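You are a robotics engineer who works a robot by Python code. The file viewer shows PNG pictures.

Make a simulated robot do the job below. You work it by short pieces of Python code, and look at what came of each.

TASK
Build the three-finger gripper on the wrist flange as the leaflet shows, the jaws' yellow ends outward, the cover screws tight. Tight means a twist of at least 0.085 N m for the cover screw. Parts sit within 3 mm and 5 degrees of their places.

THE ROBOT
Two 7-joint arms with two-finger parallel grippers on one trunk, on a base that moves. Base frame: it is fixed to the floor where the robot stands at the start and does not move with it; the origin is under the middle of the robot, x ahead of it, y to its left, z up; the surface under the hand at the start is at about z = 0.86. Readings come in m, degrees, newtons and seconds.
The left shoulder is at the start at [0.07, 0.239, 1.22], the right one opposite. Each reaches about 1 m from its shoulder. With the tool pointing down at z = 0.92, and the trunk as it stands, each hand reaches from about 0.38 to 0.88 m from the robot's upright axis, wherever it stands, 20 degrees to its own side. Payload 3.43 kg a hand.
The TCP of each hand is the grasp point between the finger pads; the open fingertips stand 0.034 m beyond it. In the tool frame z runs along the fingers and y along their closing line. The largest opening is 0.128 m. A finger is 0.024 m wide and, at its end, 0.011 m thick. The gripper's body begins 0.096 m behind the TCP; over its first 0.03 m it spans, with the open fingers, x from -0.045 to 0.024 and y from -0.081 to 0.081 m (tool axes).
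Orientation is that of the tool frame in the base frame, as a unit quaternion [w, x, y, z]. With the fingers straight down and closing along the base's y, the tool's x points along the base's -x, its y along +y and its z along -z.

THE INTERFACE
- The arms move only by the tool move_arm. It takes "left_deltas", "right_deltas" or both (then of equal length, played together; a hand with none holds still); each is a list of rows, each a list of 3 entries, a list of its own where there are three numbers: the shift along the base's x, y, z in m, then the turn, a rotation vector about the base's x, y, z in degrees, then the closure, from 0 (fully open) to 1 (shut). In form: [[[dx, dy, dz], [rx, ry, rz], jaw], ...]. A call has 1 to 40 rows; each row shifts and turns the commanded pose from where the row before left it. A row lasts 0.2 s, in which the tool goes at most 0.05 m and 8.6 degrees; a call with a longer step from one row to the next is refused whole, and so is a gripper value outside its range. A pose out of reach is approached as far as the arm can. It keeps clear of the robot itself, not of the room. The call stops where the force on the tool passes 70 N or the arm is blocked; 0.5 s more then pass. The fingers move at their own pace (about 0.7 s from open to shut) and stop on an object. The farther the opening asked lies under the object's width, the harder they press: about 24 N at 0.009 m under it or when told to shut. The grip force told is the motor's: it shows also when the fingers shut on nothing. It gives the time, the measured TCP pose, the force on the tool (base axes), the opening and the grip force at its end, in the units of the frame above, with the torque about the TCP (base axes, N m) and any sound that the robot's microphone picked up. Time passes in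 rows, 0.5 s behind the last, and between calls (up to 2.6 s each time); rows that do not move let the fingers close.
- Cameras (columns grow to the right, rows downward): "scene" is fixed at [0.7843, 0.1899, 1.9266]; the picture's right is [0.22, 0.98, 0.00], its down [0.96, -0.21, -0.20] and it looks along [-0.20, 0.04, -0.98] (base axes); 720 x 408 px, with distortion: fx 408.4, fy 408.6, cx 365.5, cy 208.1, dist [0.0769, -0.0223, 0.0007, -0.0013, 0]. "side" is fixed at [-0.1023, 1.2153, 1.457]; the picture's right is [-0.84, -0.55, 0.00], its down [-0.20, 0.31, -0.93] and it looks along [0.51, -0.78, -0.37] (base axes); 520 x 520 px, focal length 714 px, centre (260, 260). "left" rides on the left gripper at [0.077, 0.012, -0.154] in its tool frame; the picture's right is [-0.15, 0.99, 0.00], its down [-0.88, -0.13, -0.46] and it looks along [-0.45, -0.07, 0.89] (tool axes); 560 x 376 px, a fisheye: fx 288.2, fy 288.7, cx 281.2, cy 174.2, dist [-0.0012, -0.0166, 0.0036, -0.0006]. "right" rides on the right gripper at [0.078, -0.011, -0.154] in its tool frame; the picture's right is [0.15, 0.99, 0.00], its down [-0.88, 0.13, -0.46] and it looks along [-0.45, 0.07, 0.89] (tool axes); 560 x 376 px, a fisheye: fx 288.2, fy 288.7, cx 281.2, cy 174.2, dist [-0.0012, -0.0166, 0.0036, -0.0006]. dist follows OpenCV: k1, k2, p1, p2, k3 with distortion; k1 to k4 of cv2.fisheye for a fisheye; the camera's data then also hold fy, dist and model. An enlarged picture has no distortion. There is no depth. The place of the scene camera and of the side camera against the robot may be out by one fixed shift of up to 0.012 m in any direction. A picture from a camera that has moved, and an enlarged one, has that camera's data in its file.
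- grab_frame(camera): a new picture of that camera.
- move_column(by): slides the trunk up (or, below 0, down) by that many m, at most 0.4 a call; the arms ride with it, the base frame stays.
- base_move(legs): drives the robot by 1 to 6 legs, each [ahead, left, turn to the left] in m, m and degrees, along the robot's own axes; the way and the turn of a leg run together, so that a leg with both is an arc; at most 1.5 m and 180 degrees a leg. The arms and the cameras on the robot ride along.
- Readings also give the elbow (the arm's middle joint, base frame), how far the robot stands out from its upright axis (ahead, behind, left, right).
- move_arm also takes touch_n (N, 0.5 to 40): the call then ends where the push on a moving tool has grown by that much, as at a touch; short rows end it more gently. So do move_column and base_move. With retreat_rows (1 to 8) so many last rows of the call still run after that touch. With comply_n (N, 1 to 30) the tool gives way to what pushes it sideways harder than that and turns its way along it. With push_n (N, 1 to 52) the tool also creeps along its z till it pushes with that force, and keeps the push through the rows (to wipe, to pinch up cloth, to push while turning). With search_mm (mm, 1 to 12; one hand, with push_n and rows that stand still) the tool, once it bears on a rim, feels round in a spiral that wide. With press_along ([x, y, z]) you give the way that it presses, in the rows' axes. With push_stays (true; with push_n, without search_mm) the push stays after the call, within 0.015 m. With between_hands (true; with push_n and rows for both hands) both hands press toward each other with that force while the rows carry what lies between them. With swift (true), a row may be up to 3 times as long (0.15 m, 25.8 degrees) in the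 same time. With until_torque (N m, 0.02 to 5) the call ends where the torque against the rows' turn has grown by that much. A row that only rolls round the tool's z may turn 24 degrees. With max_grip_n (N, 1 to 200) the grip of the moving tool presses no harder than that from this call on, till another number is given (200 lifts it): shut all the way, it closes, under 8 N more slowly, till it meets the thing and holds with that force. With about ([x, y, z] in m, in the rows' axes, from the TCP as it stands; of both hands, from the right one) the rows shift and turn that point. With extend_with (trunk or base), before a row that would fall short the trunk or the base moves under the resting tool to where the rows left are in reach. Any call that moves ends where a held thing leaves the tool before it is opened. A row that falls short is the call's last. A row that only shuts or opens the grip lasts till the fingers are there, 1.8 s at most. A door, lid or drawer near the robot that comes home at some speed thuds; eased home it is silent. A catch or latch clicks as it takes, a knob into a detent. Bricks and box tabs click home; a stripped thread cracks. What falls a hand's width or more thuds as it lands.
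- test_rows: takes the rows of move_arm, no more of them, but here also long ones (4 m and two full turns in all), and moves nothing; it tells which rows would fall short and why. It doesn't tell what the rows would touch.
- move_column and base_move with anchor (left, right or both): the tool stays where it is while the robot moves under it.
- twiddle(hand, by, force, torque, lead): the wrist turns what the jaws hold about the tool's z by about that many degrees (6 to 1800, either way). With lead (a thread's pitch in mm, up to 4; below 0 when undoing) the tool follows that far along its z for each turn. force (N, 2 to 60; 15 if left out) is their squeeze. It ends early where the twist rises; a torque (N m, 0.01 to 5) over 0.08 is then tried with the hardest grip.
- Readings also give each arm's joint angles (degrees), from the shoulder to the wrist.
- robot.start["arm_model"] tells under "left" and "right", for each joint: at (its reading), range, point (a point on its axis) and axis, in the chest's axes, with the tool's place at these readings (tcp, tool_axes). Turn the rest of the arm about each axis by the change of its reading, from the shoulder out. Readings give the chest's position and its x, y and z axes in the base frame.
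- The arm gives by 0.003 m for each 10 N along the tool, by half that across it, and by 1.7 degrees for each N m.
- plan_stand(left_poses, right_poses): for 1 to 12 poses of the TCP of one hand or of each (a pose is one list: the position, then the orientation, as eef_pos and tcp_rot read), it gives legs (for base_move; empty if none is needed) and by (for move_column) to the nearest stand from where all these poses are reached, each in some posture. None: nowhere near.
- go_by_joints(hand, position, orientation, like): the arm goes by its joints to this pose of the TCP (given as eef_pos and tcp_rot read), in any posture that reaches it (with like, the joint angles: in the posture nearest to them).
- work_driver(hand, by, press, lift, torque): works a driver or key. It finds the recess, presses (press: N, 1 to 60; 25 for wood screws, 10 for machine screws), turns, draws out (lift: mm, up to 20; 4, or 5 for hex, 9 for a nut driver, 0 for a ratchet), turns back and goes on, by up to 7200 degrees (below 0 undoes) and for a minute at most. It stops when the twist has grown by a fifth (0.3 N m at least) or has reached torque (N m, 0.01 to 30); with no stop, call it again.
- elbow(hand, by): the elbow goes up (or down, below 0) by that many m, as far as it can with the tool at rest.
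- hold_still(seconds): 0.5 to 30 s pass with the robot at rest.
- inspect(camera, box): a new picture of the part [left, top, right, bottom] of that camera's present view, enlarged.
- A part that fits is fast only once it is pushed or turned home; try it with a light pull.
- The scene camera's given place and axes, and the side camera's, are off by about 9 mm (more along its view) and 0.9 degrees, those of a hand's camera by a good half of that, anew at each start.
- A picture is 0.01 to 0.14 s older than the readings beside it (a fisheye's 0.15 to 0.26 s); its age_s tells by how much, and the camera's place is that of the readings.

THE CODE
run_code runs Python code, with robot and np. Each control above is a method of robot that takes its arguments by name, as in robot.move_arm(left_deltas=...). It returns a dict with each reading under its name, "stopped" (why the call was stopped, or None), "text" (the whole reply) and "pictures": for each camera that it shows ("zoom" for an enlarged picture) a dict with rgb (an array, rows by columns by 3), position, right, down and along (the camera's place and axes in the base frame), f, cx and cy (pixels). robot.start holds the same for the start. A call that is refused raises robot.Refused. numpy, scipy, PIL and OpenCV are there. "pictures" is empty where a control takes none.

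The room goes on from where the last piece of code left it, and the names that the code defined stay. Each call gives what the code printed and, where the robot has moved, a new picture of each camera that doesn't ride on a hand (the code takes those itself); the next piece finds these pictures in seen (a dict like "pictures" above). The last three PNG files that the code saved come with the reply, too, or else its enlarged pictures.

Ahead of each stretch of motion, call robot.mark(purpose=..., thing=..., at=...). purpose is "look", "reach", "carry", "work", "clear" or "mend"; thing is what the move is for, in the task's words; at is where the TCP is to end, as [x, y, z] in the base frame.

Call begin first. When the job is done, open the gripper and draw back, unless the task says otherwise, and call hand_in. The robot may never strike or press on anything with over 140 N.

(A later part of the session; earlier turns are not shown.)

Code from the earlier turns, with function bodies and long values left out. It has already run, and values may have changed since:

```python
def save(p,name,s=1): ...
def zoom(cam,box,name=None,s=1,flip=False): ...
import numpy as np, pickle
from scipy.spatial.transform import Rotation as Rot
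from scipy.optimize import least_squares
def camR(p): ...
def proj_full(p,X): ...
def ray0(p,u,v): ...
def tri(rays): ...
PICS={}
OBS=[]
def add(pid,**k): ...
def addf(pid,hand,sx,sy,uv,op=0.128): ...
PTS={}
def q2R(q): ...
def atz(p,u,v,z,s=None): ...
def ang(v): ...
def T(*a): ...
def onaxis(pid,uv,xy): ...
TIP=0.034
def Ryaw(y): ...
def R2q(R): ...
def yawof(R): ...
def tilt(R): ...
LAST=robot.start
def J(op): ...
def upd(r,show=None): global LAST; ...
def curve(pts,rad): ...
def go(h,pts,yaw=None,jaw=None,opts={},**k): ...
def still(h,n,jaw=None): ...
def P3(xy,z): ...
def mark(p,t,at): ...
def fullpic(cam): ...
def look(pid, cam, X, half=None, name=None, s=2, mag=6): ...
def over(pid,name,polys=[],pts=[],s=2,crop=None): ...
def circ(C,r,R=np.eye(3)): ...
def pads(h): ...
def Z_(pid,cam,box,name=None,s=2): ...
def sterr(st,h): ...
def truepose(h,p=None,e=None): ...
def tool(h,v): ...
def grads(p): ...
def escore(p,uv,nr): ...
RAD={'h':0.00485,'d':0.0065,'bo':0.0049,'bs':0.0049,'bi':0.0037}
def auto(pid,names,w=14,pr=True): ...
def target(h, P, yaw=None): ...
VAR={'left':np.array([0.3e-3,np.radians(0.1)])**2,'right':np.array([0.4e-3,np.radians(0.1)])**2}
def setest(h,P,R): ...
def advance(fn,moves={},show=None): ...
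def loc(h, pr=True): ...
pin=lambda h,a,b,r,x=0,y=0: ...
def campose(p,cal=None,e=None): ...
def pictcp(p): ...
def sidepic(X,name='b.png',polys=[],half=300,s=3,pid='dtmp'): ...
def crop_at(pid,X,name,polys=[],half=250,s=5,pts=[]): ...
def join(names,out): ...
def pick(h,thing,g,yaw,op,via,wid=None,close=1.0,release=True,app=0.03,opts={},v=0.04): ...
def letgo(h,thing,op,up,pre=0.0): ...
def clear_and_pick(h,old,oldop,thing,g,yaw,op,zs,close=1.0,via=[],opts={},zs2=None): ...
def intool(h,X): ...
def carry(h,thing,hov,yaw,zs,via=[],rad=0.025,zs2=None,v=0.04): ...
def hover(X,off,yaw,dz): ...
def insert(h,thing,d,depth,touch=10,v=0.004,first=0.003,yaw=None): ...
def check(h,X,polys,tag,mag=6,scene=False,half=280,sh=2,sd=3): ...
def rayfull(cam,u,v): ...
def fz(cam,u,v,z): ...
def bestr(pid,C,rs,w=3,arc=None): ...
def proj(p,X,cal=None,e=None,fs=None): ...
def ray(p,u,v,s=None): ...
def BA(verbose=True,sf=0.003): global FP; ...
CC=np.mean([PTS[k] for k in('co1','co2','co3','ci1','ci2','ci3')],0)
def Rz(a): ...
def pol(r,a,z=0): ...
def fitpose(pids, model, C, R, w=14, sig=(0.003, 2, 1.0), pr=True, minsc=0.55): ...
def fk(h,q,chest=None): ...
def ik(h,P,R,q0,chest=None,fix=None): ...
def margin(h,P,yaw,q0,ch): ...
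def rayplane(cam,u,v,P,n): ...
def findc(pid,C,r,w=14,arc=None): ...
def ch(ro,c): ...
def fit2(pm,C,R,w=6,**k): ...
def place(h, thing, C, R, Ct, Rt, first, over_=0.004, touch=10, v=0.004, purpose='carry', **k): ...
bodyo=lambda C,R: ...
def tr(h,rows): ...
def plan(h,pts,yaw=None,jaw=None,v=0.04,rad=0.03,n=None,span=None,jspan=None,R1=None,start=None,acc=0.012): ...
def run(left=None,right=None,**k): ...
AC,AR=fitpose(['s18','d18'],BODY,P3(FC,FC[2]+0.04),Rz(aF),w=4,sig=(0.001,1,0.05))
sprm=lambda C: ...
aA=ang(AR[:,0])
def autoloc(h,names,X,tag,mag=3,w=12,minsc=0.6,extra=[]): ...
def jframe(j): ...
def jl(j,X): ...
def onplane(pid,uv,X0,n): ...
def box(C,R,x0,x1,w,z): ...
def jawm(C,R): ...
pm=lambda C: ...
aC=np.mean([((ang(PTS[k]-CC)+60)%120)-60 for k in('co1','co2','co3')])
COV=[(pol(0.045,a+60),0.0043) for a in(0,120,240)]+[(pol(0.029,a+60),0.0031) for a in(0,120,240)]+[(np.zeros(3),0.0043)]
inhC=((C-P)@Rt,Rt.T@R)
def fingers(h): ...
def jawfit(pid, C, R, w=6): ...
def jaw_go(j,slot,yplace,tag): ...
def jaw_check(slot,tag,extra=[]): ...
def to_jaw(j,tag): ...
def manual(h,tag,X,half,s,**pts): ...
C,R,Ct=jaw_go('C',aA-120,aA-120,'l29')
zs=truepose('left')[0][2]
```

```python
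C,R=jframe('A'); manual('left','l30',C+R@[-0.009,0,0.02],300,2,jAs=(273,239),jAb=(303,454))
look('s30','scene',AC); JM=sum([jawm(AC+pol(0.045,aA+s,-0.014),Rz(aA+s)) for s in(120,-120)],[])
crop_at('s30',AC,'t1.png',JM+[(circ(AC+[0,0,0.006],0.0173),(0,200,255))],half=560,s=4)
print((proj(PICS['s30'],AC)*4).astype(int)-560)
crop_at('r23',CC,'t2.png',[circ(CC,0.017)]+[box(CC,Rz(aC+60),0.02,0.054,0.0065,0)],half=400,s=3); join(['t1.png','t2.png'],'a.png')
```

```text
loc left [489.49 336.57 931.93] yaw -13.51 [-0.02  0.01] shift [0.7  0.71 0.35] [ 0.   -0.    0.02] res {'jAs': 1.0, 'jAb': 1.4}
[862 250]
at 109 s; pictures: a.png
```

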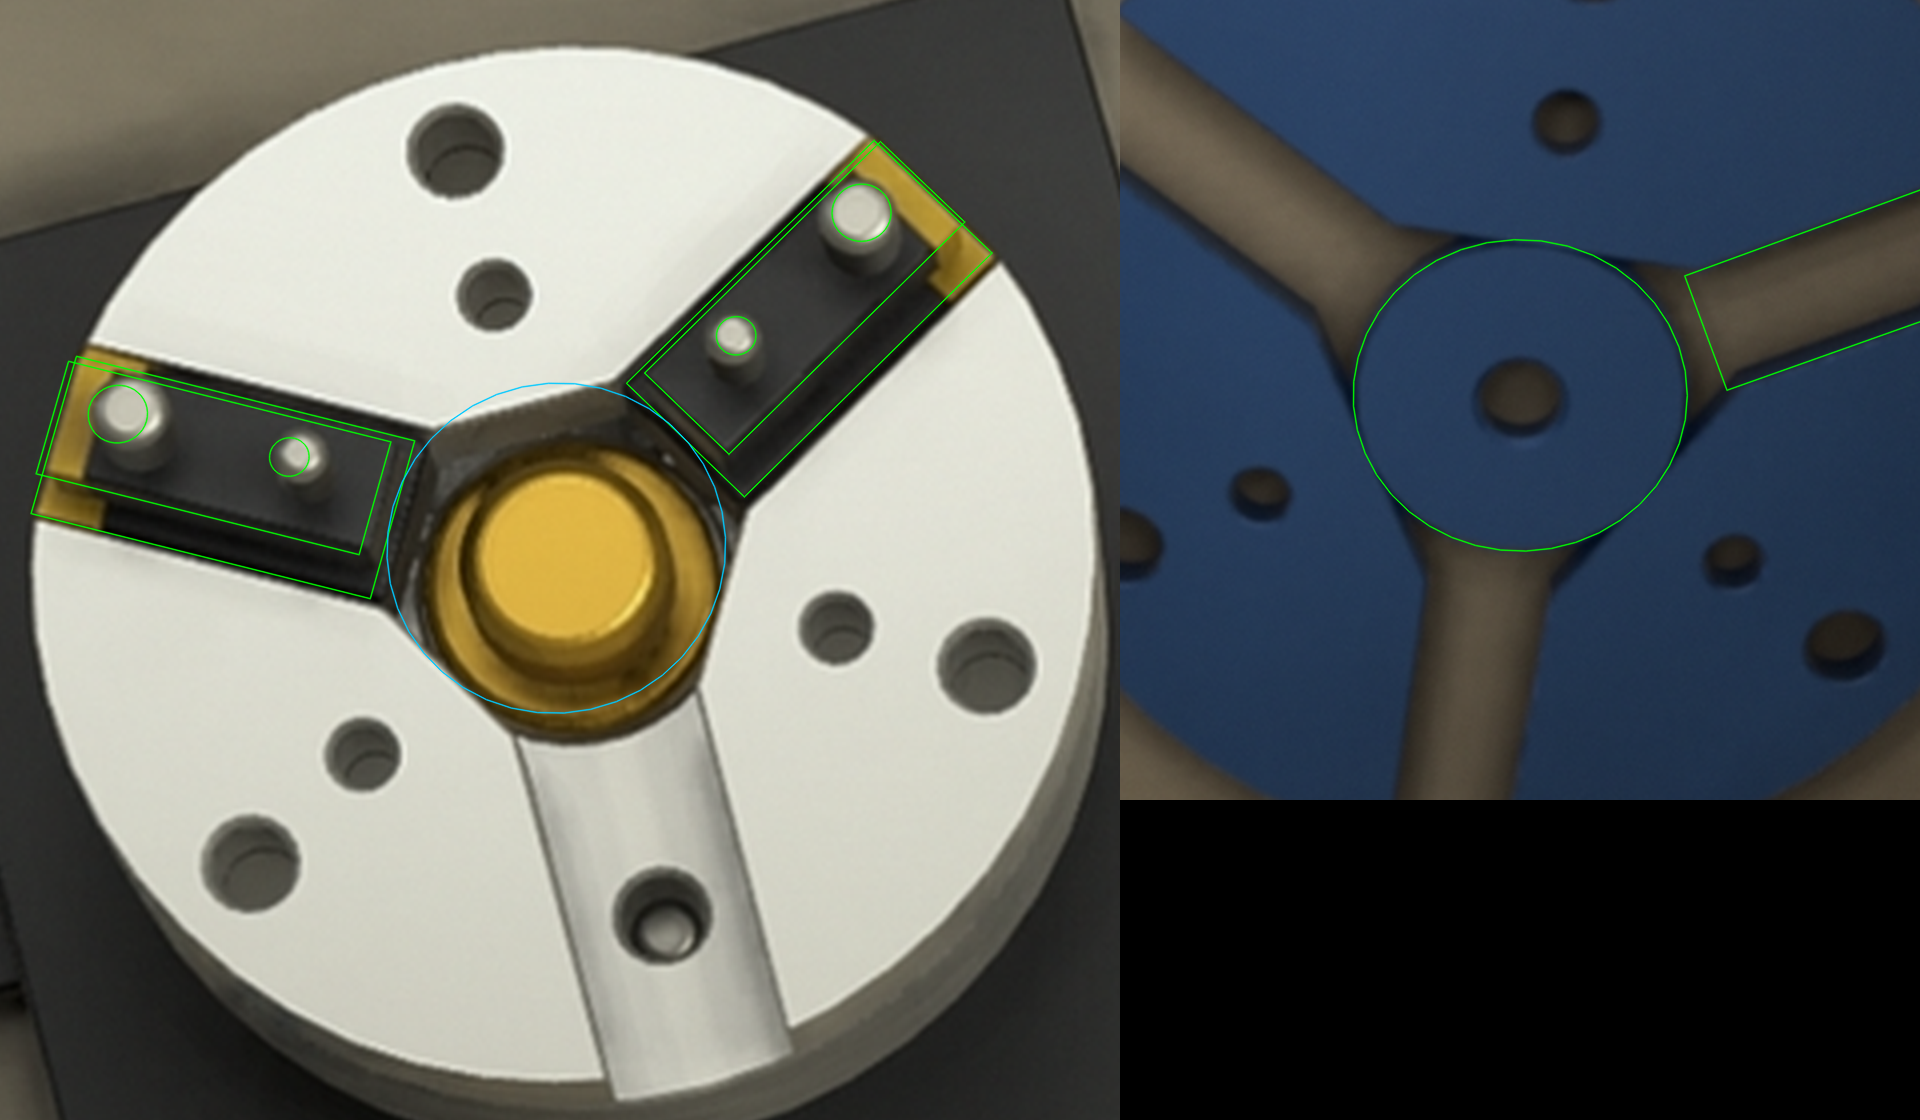

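```python
C,R,Ct=jaw_go('A',aA,aA,'l31')
```

```text
l t 110.0 est [489.6 336.2 909.5] yaw -13.51 [0.   0.01] read-pred [-0.5  1.1 -0.2] [ 0.01  0.11 -0.05] F [0.5, -1.1, -0.9] T [-0.01, 0.02, -0.02] op 0.0114 g 23.8 stop: None
l t 112.9 est [575.2 171.5 992.4] yaw 3.01 [-0.    0.05] read-pred [-1.2 -0.1 -0.8] [-0.    0.11 -0.24] F [0.4, -0.2, -1.3] T [-0.04, 0.02, 0.04] op 0.0114 g 23.9 stop: None
l31 [('ao0', [0.8, 1.8], 1.5), ('ao1', [2.0, 1.6], 1.36), ('ao2', [0.8, 1.6], 0.84), ('ai0', [1.0, 1.8], 1.4), ('ai1', [1.8, 1.6], 1.25), ('ai2', [0.8, 1.6], 0.85)]
loc left [574.7  171.24 992.1 ] yaw 3.12 [0.01 0.06] shift [-0.51 -0.29 -0.31] [0.01 0.02 0.12] res {'ao0': 0.3, 'ao1': 0.4, 'ao2': 0.2, 'ai0': 0.1, 'ai1': 0.4, 'ai2': 0.3}
pins vs model [0.9934 0.1715 0.001 ] [ 0.5845 -1.229   0.0009]
jaw-target [-1.4395 -0.3066 17.072 ] 0.023748196241134334
at 113 s; pictures: scene, side, a.png
```

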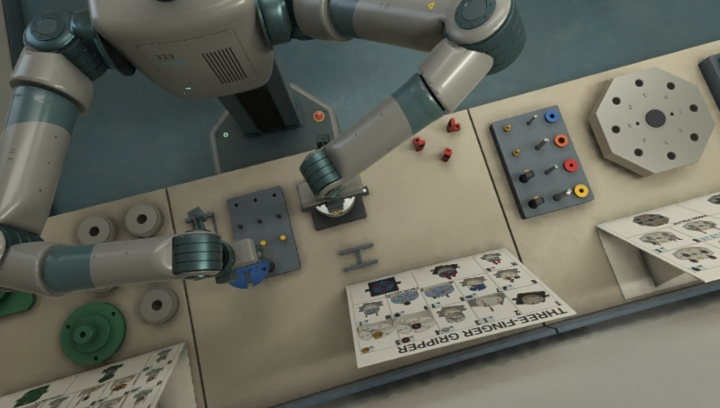

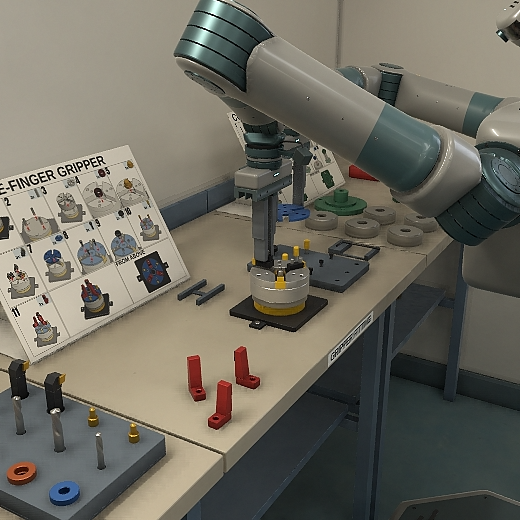

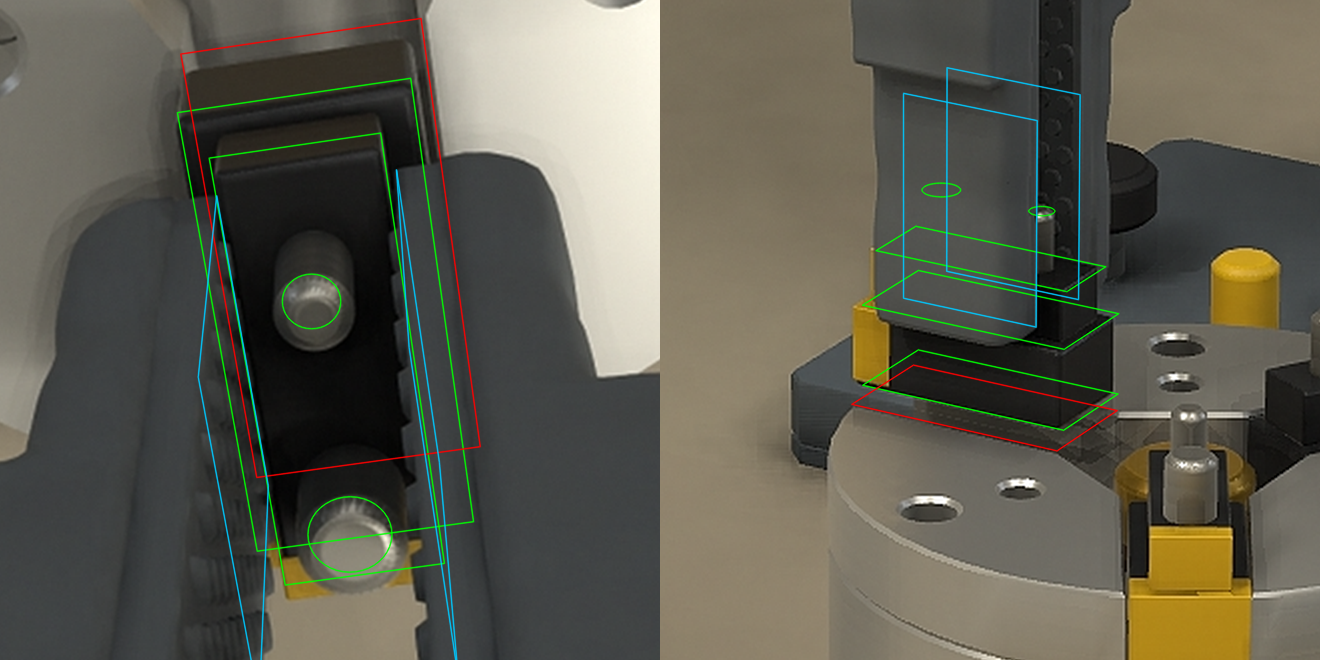

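```python
r=place('left','jaw',C+R@[0.0011,0,0],R,Ct,Rz(aA),0.0015,over_=0.004,touch=7)
jaw_check(aA,'x')
# red fingers: corners of the top face
print('f1 top',T('l_fing',(462,598),'d_j',(429,313)) if 0 else '')
for nm,uvs in(('f1',[(462,598),(543,584),(549,628),(467,643)]),('f3',[(778,746),(840,780),(817,818),(753,783)]),('f2',[(938,298),(986,293),(985,390),(938,396)])):
    print(nm,PTS[nm]*1000)
print(T('l_fing',(464,598),'d_j',(425,387)),T('l_fing',(543,584),'d_j',(425,387)),T('l_fing',(464,598),'d_j',(494,332)))
```

```text
l t 114.8 est [575.6 172.2 975.7] yaw 2.88 [-0.07  0.02] read-pred [0. 0. 0.] [-0.12 -0.07 -0.37] F [-0.1, -2.1, 0.3] T [-0.08, 0.0, 0.0] op 0.0114 g 24.7 stop: stopped in row 6 (left hand): the force on the tool changed by as much as was asked; the commanded pose now lies on the row's line, as far along as the tool got
   >> stopped in row 6 (left hand): the force on the tool changed by as much as was asked; the commanded pose now lies on the row's line, as far along as the tool got
left to go [0.6 0.6 0.7]
f1 top 
f1 [431.4279 420.6505 871.8343]
f3 [479.3528 493.4209 871.8616]
f2 [416.5154 535.4114 871.8084]
(array([453.5, 415.9, 908.4]), array([3.2, 3.2])) (array([448.5, 429.4, 917.2]), array([0.53, 0.53])) (array([448.9, 413. , 917.4]), array([0.39, 0.39]))
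at 115 s; pictures: scene, side, t2.png
```

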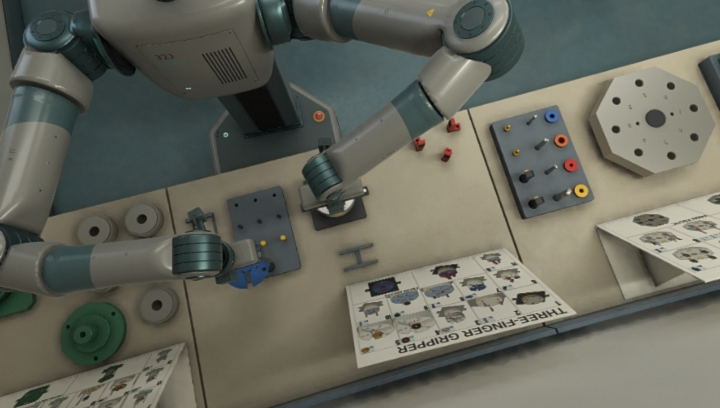

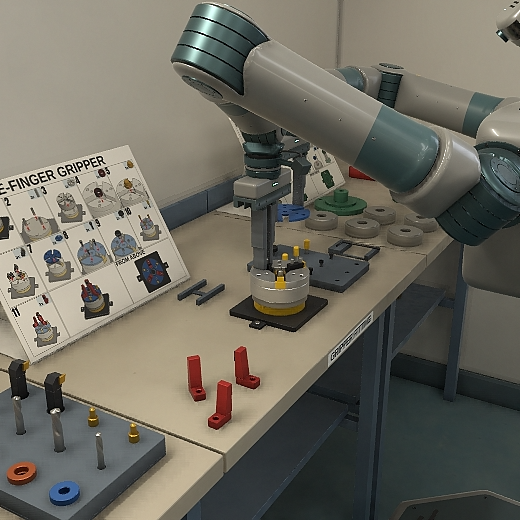

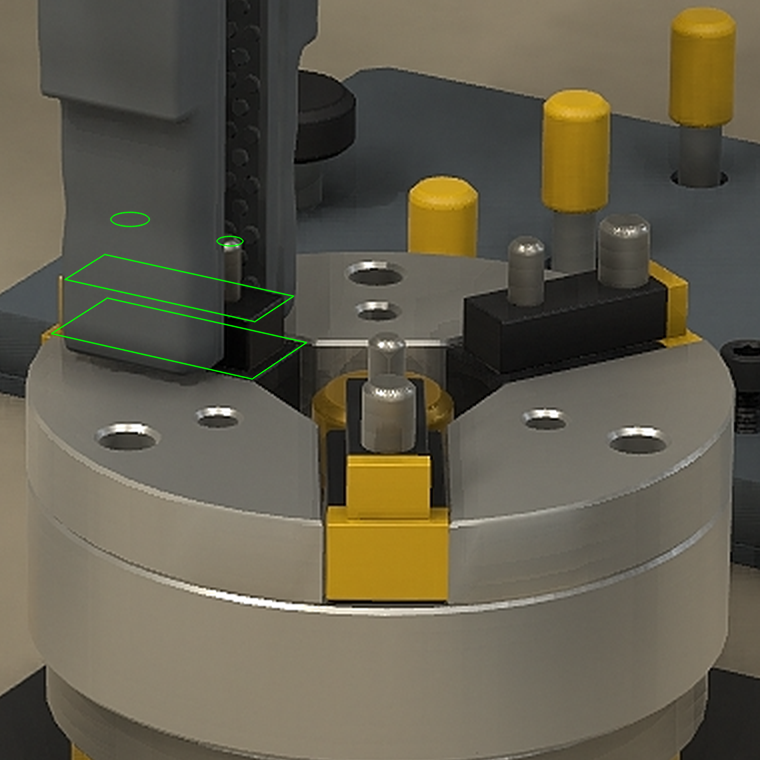

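```python
P=truepose('left')[0]; mark('clear','jaw',P3(P,1.01)); run(left=still('left',1,J(0.022)))
w=np.array([0.452,0.421,1.07]); mark('reach','finger',w)
run(left=plan('left',[P3(P,1.03),w],1.6,J(0.034),rad=0.03,span=(1,2),jspan=(1,2)))
look('s32','scene',AC); JM=sum([jawm(AC+pol(0.045,aA+s,-0.014),Rz(aA+s)) for s in(0,120,-120)],[])
crop_at('s32',AC,'b.png',JM,half=420,s=3)
P,Rt=truepose('right'); look('r32','right',P+Rt@inhC[0],mag=2.8); C,R=fitpose(['r32'],COV,P+Rt@inhC[0],Rt@inhC[1],w=8,sig=(0.003,2,3)); inhC=((C-P)@Rt,Rt.T@R)
Ct=AC+[0,0,0.006]; yP=yawof(Rt)+aA-ang(R[:,0]); hov=Ct+[0,0,0.023]-Ryaw(yP)@inhC[0]
mark('carry','cover',hov); go('right',[P3(hov,hov[2]+0.012),hov],yP,rad=0.015,v=0.03)
P,Rt=truepose('right'); look('r33','right',P+Rt@inhC[0],mag=2.6); over('r33','a.png',JM+[(circ(P+Rt@inhC[0],0.055),(255,0,0))])
look('d33','side',AC+[0,0,0.01]); over('d33','c.png',[(circ(P+Rt@inhC[0],0.055),(255,0,0))])
```

```text
l t 115.4 est [575.4 172.7 975.3] yaw 2.82 [0.1  0.01] read-pred [-0.4  1.  -0.9] [ 0.42 -0.01 -0.13] F [0.4, -0.8, -0.1] T [0.0, 0.02, -0.01] op 0.0226 g 0.2 stop: None
l t 118.3 est [ 452.9  420.1 1069.1] yaw 1.65 [-0.1 -0.1] read-pred [ 1.2 -1.2 -1.1] [-0.23 -0.23  0.12] F [0.2, 0.0, 0.6] T [0.01, -0.03, -0.02] op 0.0333 g 0.0 stop: None
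fit [670.18 -59.73 969.63] yaw 3.43 zaxis [-0.52 -0.03] res [(0, 0.1), (1, 0.4), (2, 0.2), (3, 0.3), (4, 0.2), (5, 0.1), (6, 1.0)]
r t 121.3 est [540.2 169.8 998.7] yaw 3.01 [ 0.06 -0.11] read-pred [0.4 0.4 0.4] [ 0.12 -0.23  0.37] F [0.1, -0.5, -1.3] T [0.01, -0.03, -0.04] op 0.1089 g 24.2 stop: None
at 121 s; pictures: scene, side, b.png, a.png, c.png
```

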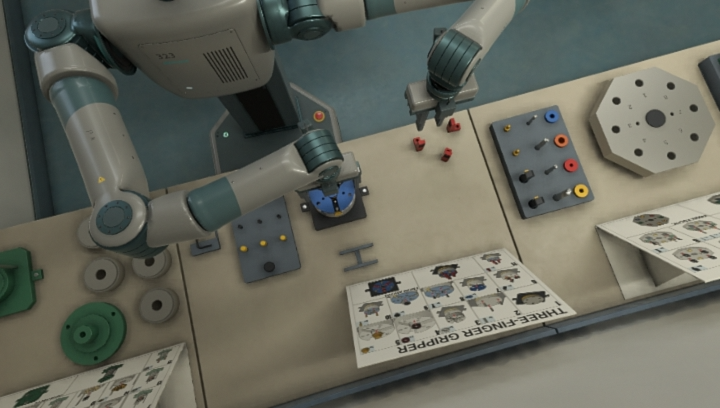

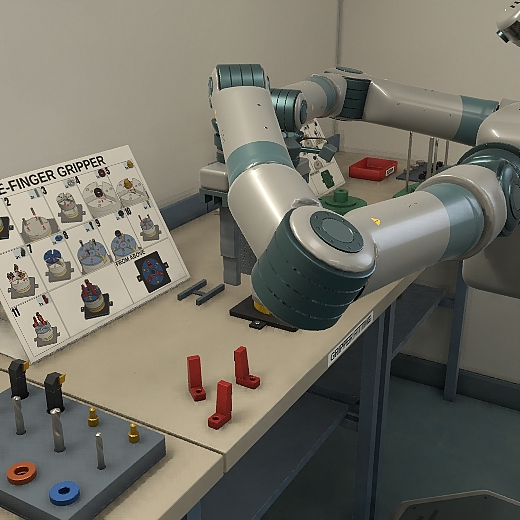

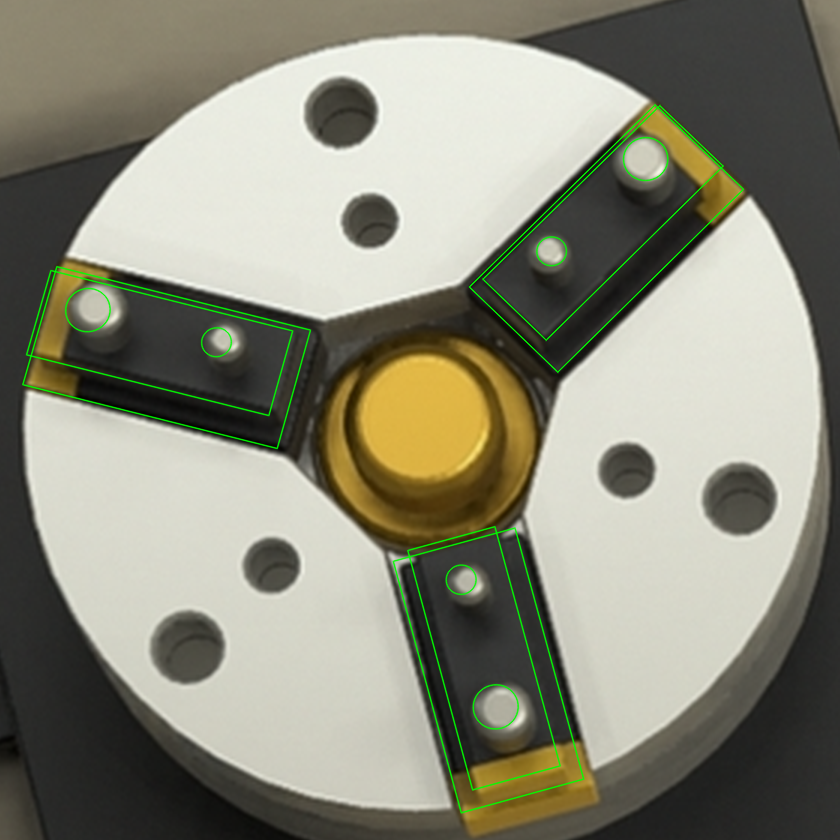

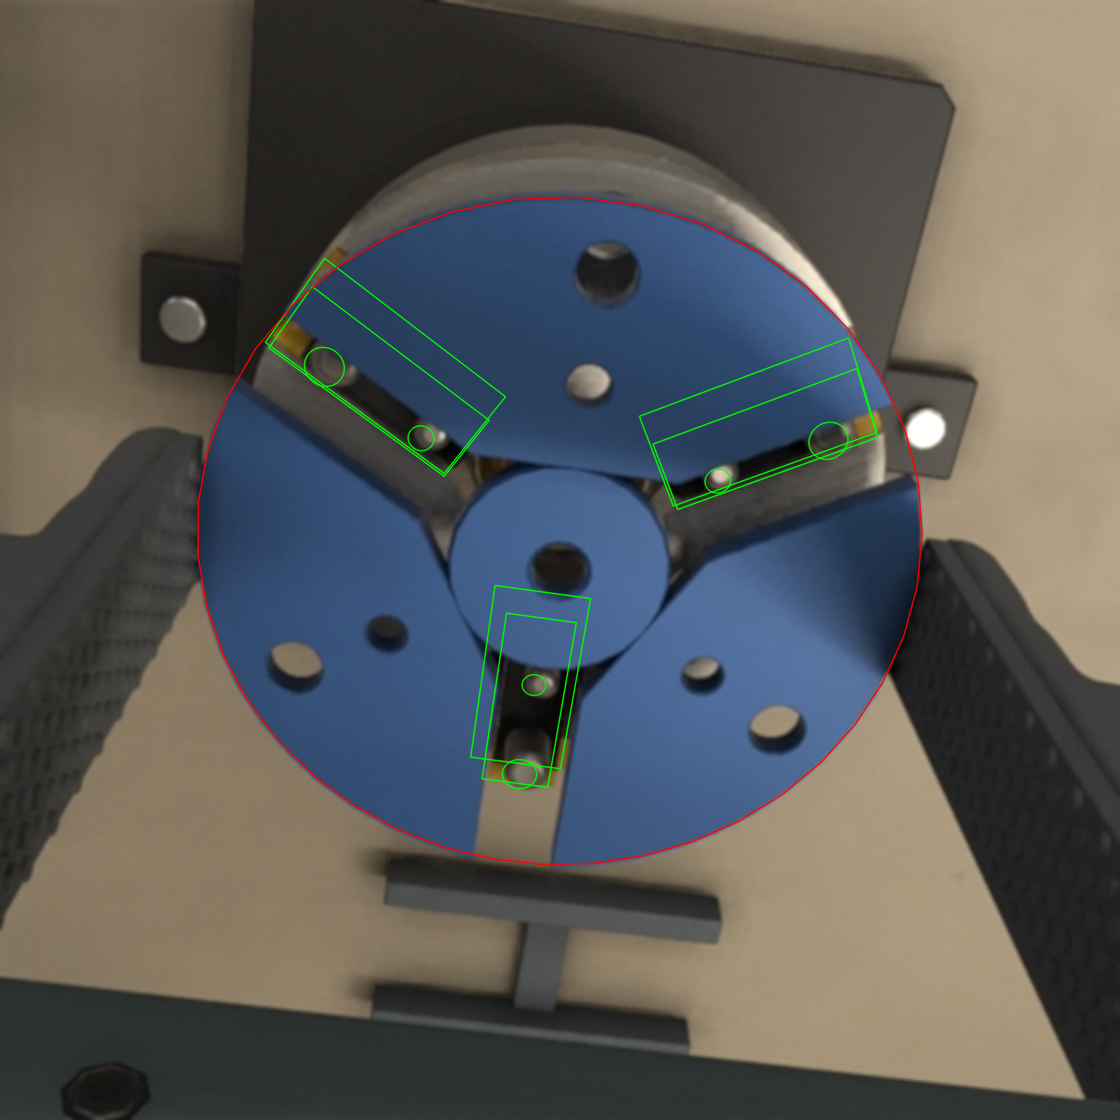

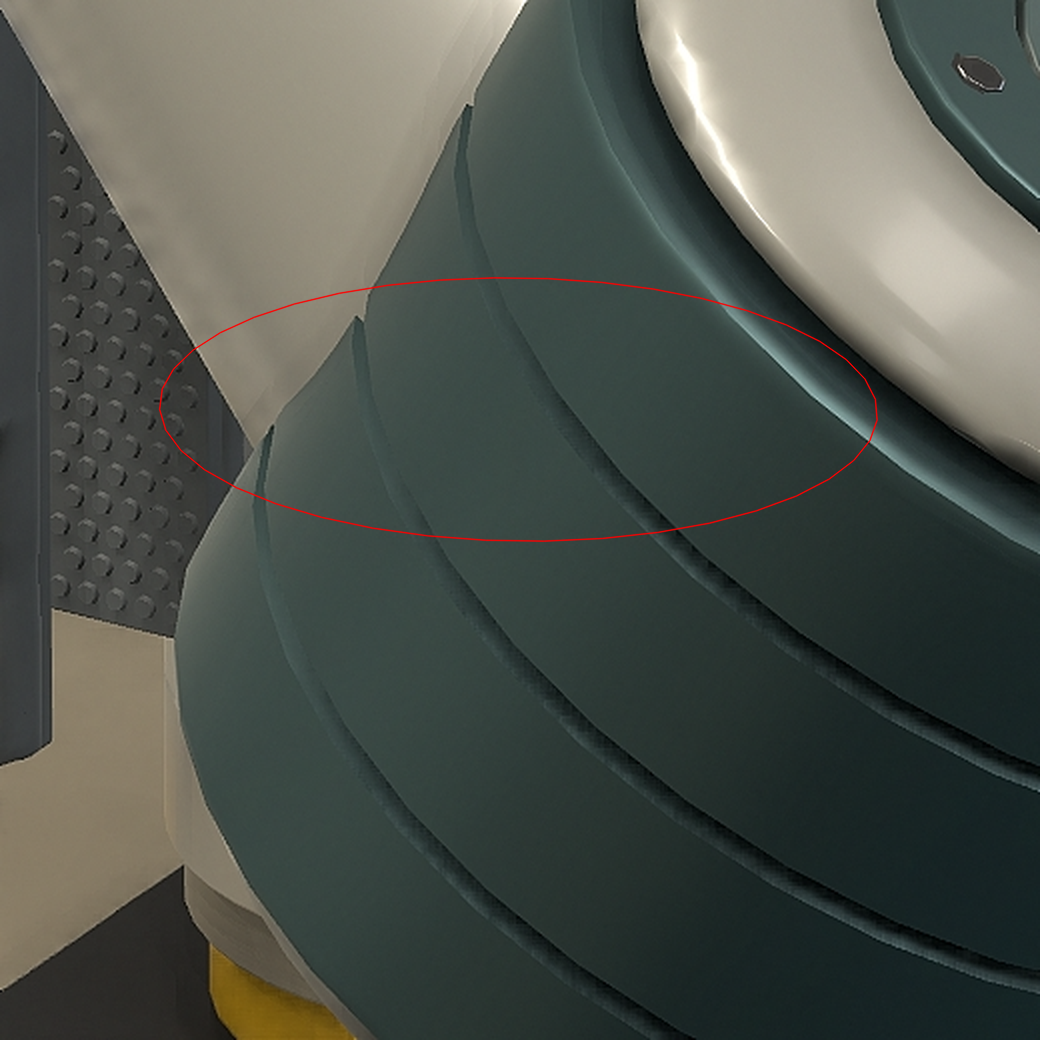

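```python
add('r33',boltR=(182,319),boltL=(926,428))
RAD['boltL']=RAD['boltR']=0.004
look('r33b','right',PTS['s3'],mag=3); auto('r33b',['rh1','rh2','rh3'],w=8)
loc('right')
P,Rt=truepose('right')
C,R=fitpose(['r33'],COV,P+Rt@inhC[0],Rt@inhC[1],w=6,sig=(0.002,1,0.7))
look('s33','scene',AC); crop_at('s33',AC,'b.png',[circ(C+R@m,r) for m,r in COV]+[circ(C,0.055)],half=420,s=3)
look('l33','left',AC,mag=6); over('l33','a.png',[circ(C+R@m,r) for m,r in COV],[PTS['boltL']])
print(LAST['left_elbow'],LAST['left_joint angles'])
```

```text
r33b [('rh1', [-0.6, -3.8], np.float64(1.28)), ('rh2', [0.4, -3.6], np.float64(1.28)), ('rh3', [0.8, -3.6], np.float64(1.19))]
loc right [541.77 169.55 998.94] yaw 3.00 [ 0.09 -0.15] shift [ 1.56 -0.25  0.23] [ 0.03 -0.04 -0.01] res {'boltR': 0.7, 'boltL': 0.5, 'rh1': 0.3, 'rh2': 0.4, 'rh3': 0.5}
fit [541.8  169.9  969.53] yaw 3.20 zaxis [-1.2  -0.07] res [(0, 0.1), (1, 0.2), (2, 0.1), (3, 0.5), (4, 0.7), (5, 0.2), (6, 1.3)]
[0.2129, 0.6258, 1.1787] [-14.0, 92.5, 43.9, 131.8, 112.5, -109.9, 48.9]
at 121 s; pictures: b.png, a.png
```

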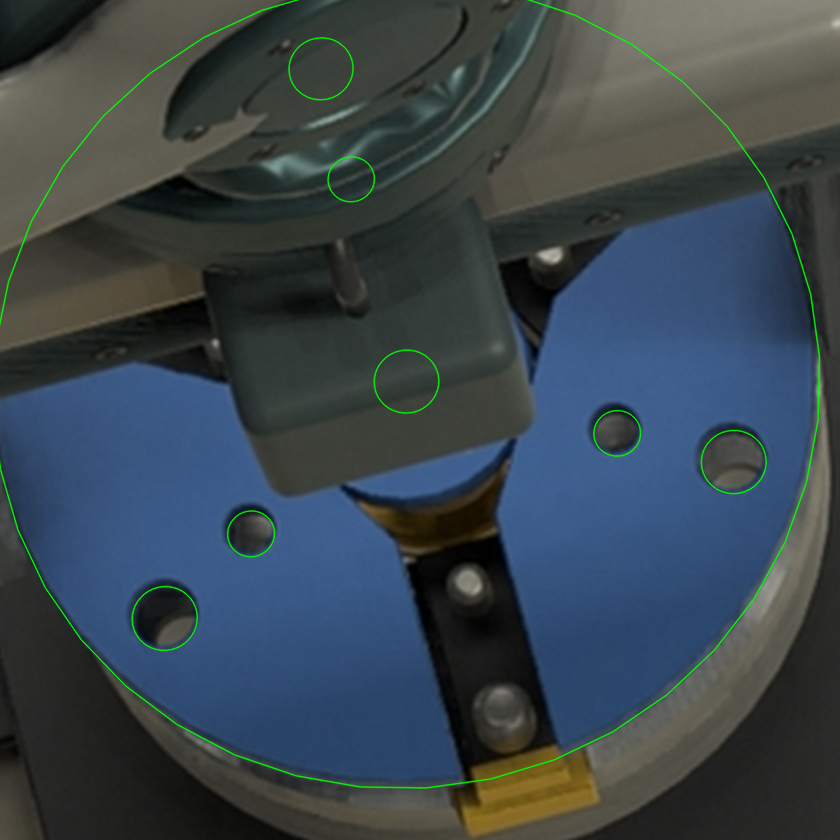

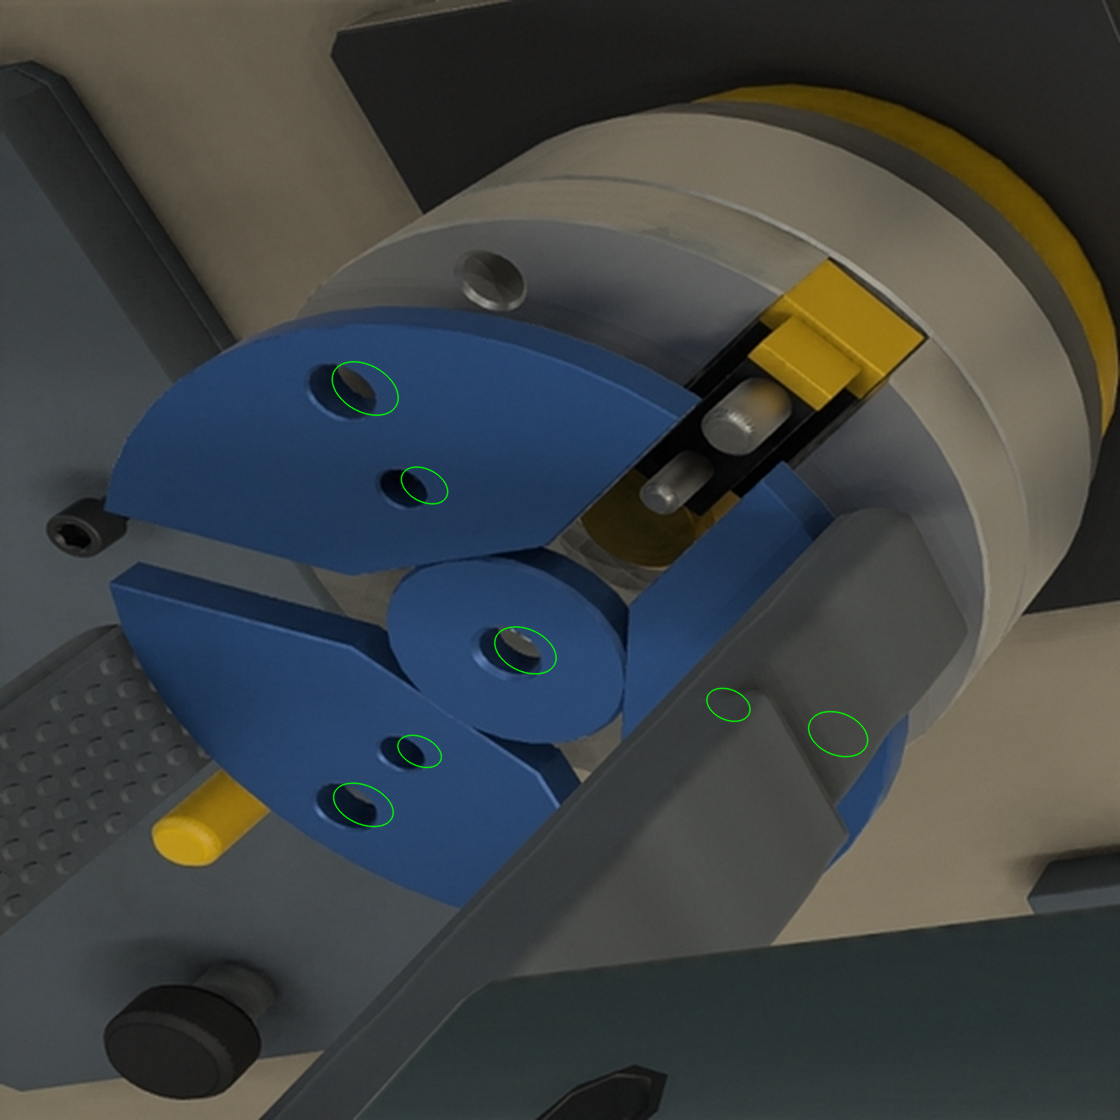

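```python
PTS['jb1']=AC+pol(0.045,aA+120,0.0177)
add('l33',ao1=(490,280),s3=(72,535),y3=(181,844),knob=(172,1052))
RAD['f']=ch(0.005,0.0008)
look('l33b','left',PTS['f1'],mag=4); auto('l33b',['f1','f3','f2'],w=14)
VAR['left'][0]=2e-6; VAR['left'][1]=np.radians(0.15)**2; loc('left')
COV2=[(m,ch(r+0.0007,0.0007)) for m,r in COV]
Cl,Rl=fitpose(['l33'],[COV2[i] for i in(1,2,4,5,6)],C,R,w=12,sig=(0.002,1,1))
Cs,Rs=fitpose(['s33'],[COV2[i] for i in(0,2,3,5)],C,R,w=4,sig=(0.002,1,1))
Cr,Rr=fitpose(['r33'],COV2,C,R,w=4,sig=(0.002,1,1))
def fitmulti(pm,C,R,w=8,sig=(0.002,1,1)):
    ob=[]
    for pid,model in pm:
        for m,r in model:
            c,b,s=findc(pid,C+R@m,r,w); ob.append((PICS[pid],m,c))
    sg=np.r_[np.ones(3)*sig[0],np.radians([sig[2],sig[2],sig[1]])]
    f=lambda e: np.concatenate([(proj(p,C+e[:3]+Rot.from_rotvec(e[3:]).as_matrix()@R@m)-c)/0.5 for p,m,c in ob]+[e/sg])
    s=least_squares(f,np.zeros(6),x_scale=0.001,loss='cauchy',f_scale=2); e=s.x; C2=C+e[:3]; R2=Rot.from_rotvec(e[3:]).as_matrix()@R
    print('fit',(C2*1000).round(2),'yaw %.2f'%ang(R2[:,0]),'zaxis',np.degrees(R2[:2,2]).round(2),'res',[round(float(np.linalg.norm(x))*0.5,1) for x in s.fun[:-6].reshape(-1,2)])
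    return C2,R2
C5,R5=fitmulti([('l33',[COV2[i] for i in(1,2,4,5,6)]),('s33',[COV2[i] for i in(0,2,3,5)]),('r33',COV2)],C,R)
over('l33','a.png',[circ(C5+R5@m,r[0][0],R5) for m,r in COV2]+[circ(C5,0.055,R5)]+JM[4:8],[PTS['ao1']])
print(AC,aA)
```

```text
l33b [('f1', [-0.0, 1.2], np.float64(1.17)), ('f3', [-0.2, 2.0], np.float64(1.45))]
loc left [ 452.39  419.59 1068.62] yaw 1.92 [ 0.05 -0.19] shift [-0.56 -0.46 -0.51] [ 0.16 -0.09  0.27] res {'ao1': 0.7, 's3': 1.3, 'y3': 1.5, 'knob': 4.6, 'f1': 0.2, 'f3': 0.2}
fit [541.58 168.95 970.46] yaw 3.37 zaxis [-0.11  0.46] res [(0, 0.1), (1, 0.2), (2, 0.3), (3, 0.3), (4, 0.4)]
fit [540.84 169.75 968.81] yaw 3.28 zaxis [-1.15 -0.14] res [(0, 0.2), (1, 0.3), (2, 0.1), (3, 0.1)]
fit [541.99 169.85 969.73] yaw 3.19 zaxis [-1.17  0.03] res [(0, 0.1), (1, 0.3), (2, 0.1), (3, 0.2), (4, 0.5), (5, 0.2), (6, 0.4)]
fit [541.29 169.71 971.28] yaw 3.25 zaxis [-0.05  0.11] res [0.4, 0.4, 0.5, 0.4, 0.9, 0.2, 0.9, 0.2, 0.5, 0.8, 0.8, 0.7, 0.7, 0.8, 0.6, 0.3]
[0.5401 0.1697 0.9397] 3.1000959437793867
at 121 s; pictures: a.png
```

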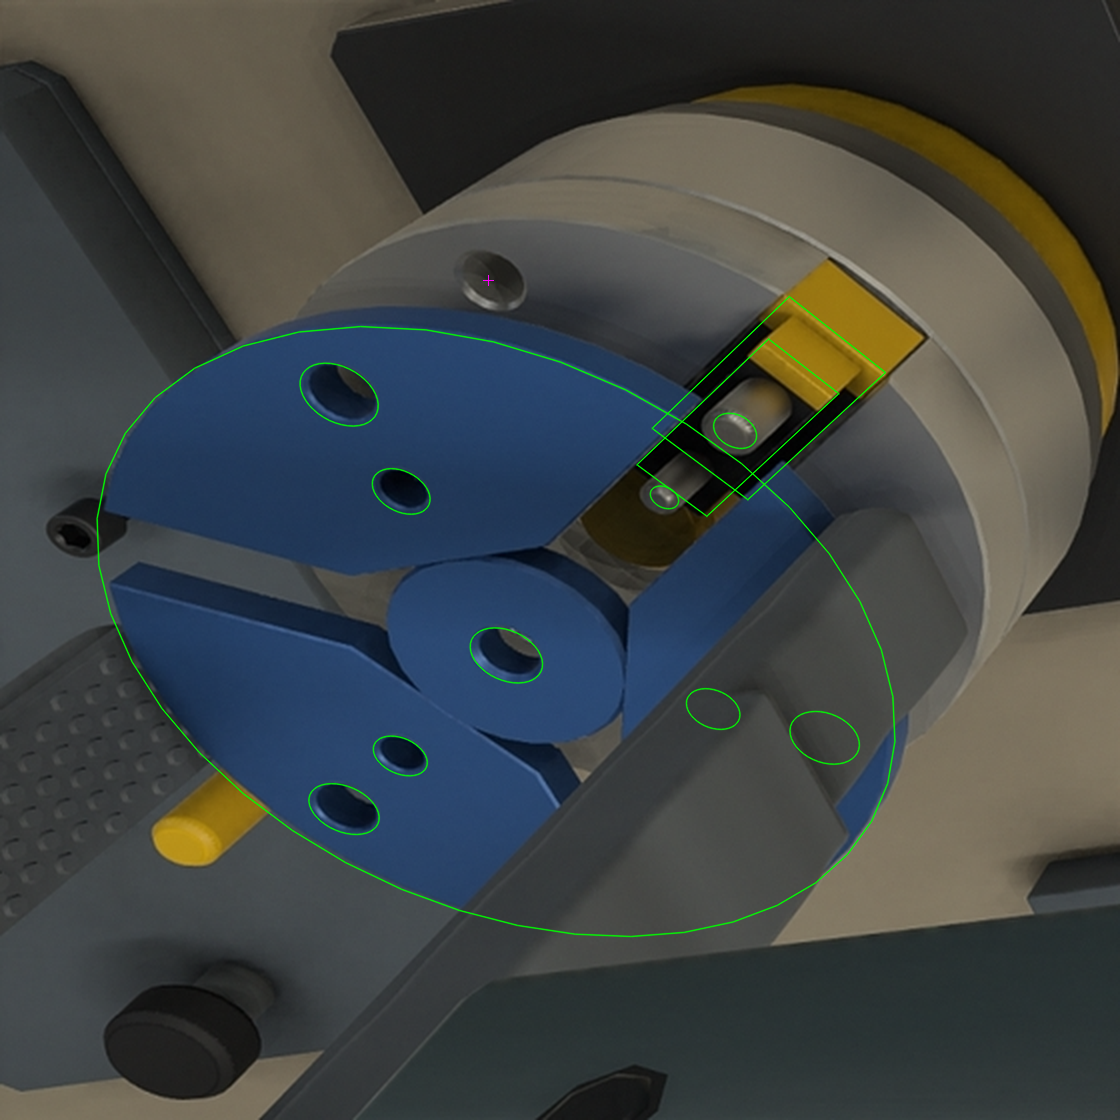

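```python
r=place('right','cover',C5,R5,AC+[0,0.0001,0.006],Rz(aA),0.006,over_=0.003,touch=6,v=0.0035)
look('l34','left',AC,mag=6); look('s34','scene',AC); look('r34','right',AC,mag=2.6)
C6,R6=fitmulti([('l34',[COV2[i] for i in(1,2,4,5,6)]),('s34',[COV2[i] for i in(0,2,3,5)])],AC+[0,0,0.006],Rz(aA),w=6)
over('l34','a.png',[circ(AC+[0,0,0.006]+Rz(aA)@m,r[0][0]) for m,r in COV2])
```

```text
r t 123.3 est [539.2 169.7 982. ] yaw 2.76 [ 0.11 -0.05] read-pred [0. 0. 0.] [ 0.02  0.15 -0.37] F [0.4, 0.3, -1.2] T [-0.03, -0.01, -0.01] op 0.1089 g 23.8 stop: stopped in row 8 (right hand): the force on the tool changed by as much as was asked; the commanded pose now lies on the row's line, as far along as the tool got
   >> stopped in row 8 (right hand): the force on the tool changed by as much as was asked; the commanded pose now lies on the row's line, as far along as the tool got
left to go [-1.4  0.1  8.6]
fit [537.67 170.49 946.05] yaw 3.12 zaxis [-0.28  0.79] res [8.7, 4.1, 9.4, 6.8, 8.7, 0.2, 0.3, 0.6, 0.4]
at 123 s; pictures: scene, side, a.png
```

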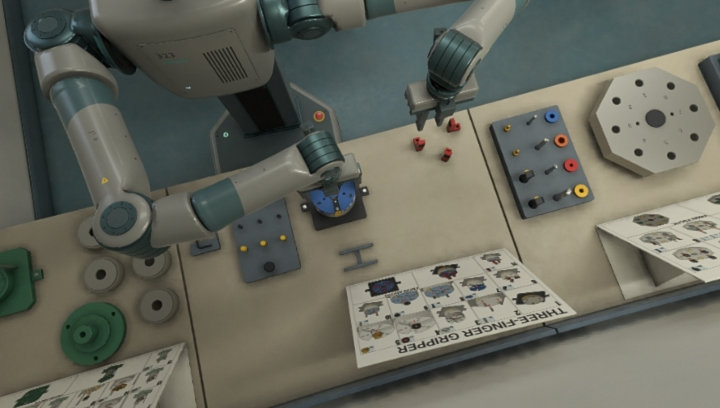

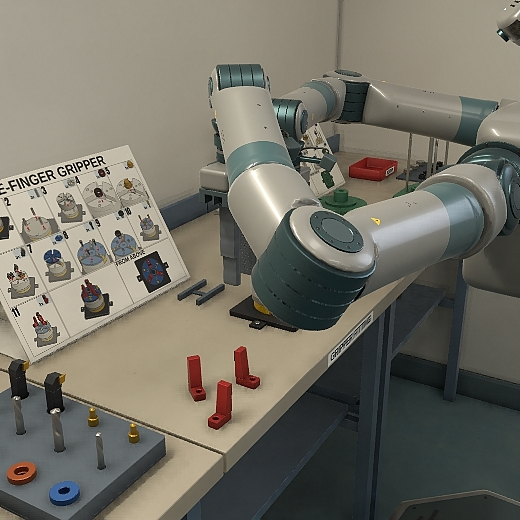

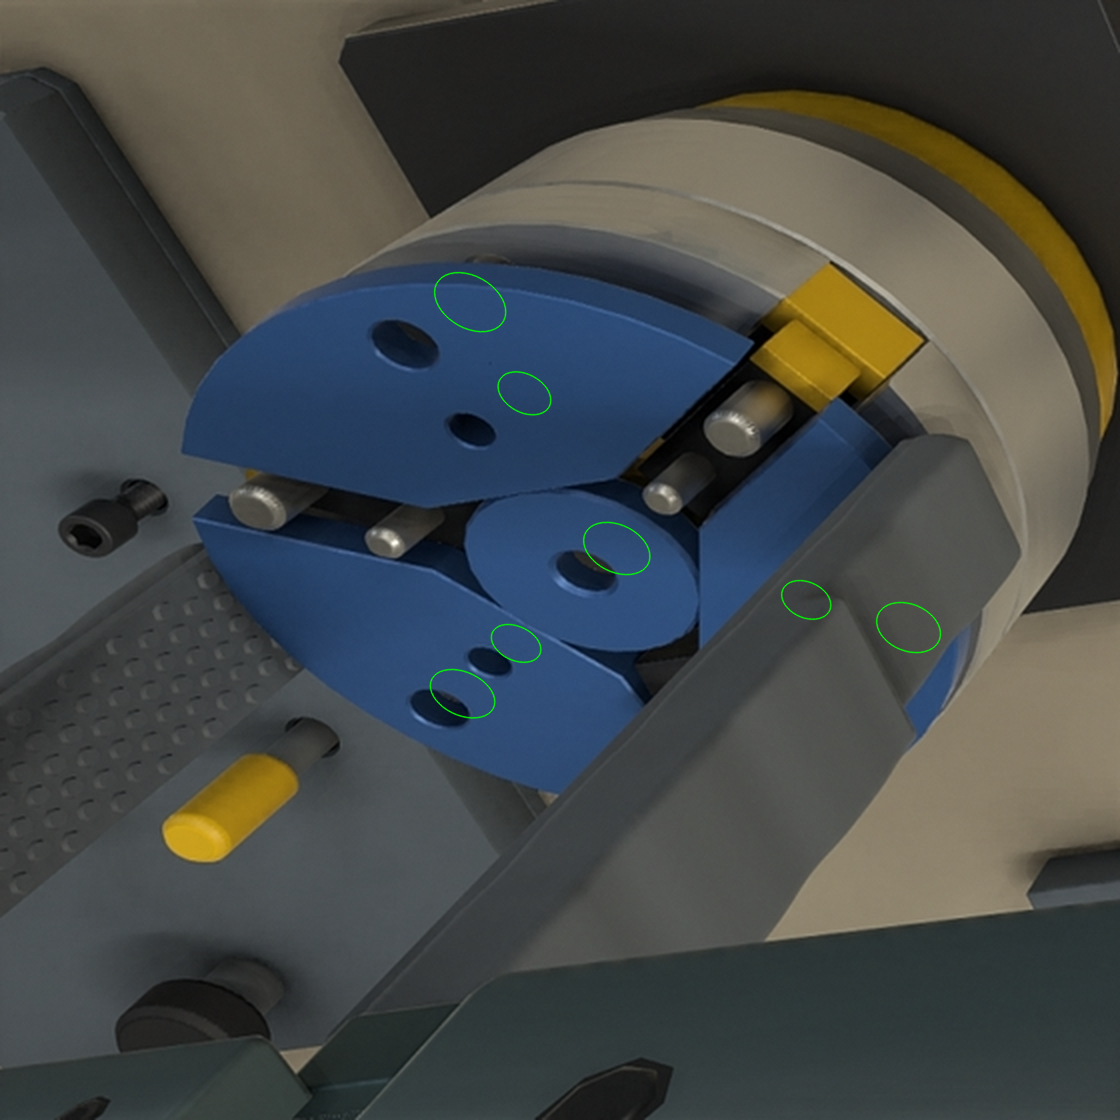

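```python
add('l34',s3=(84,535),y3=(191,839))
OBS.append(('l34','jb1',np.array([733,434])/2)); PTS['jb1']=atz('l33',731,431,AC[2]+0.0177)
look('l34b','left',PTS['f1'],mag=4); auto('l34b',['f1','f3'],w=8); VAR['left'][0]=0.5e-6; loc('left')
over('r34','a.png',JM); crop_at('s34',AC,'b.png',JM,half=420,s=3); print((proj(PICS['s34'],AC)*3).astype(int)-420)
```

```text
l34b [('f1', [-0.8, 0.2], np.float64(1.14)), ('f3', [0.2, 0.2], np.float64(1.39))]
loc left [ 452.41  419.66 1068.09] yaw 1.94 [ 0.07 -0.2 ] shift [ 0.03  0.07 -0.53] [ 0.02 -0.01  0.02] res {'s3': 0.1, 'y3': 0.2, 'jb1': 0.3, 'f1': 0.4, 'f3': 0.4}
[647 188]
at 123 s; pictures: a.png, b.png
```

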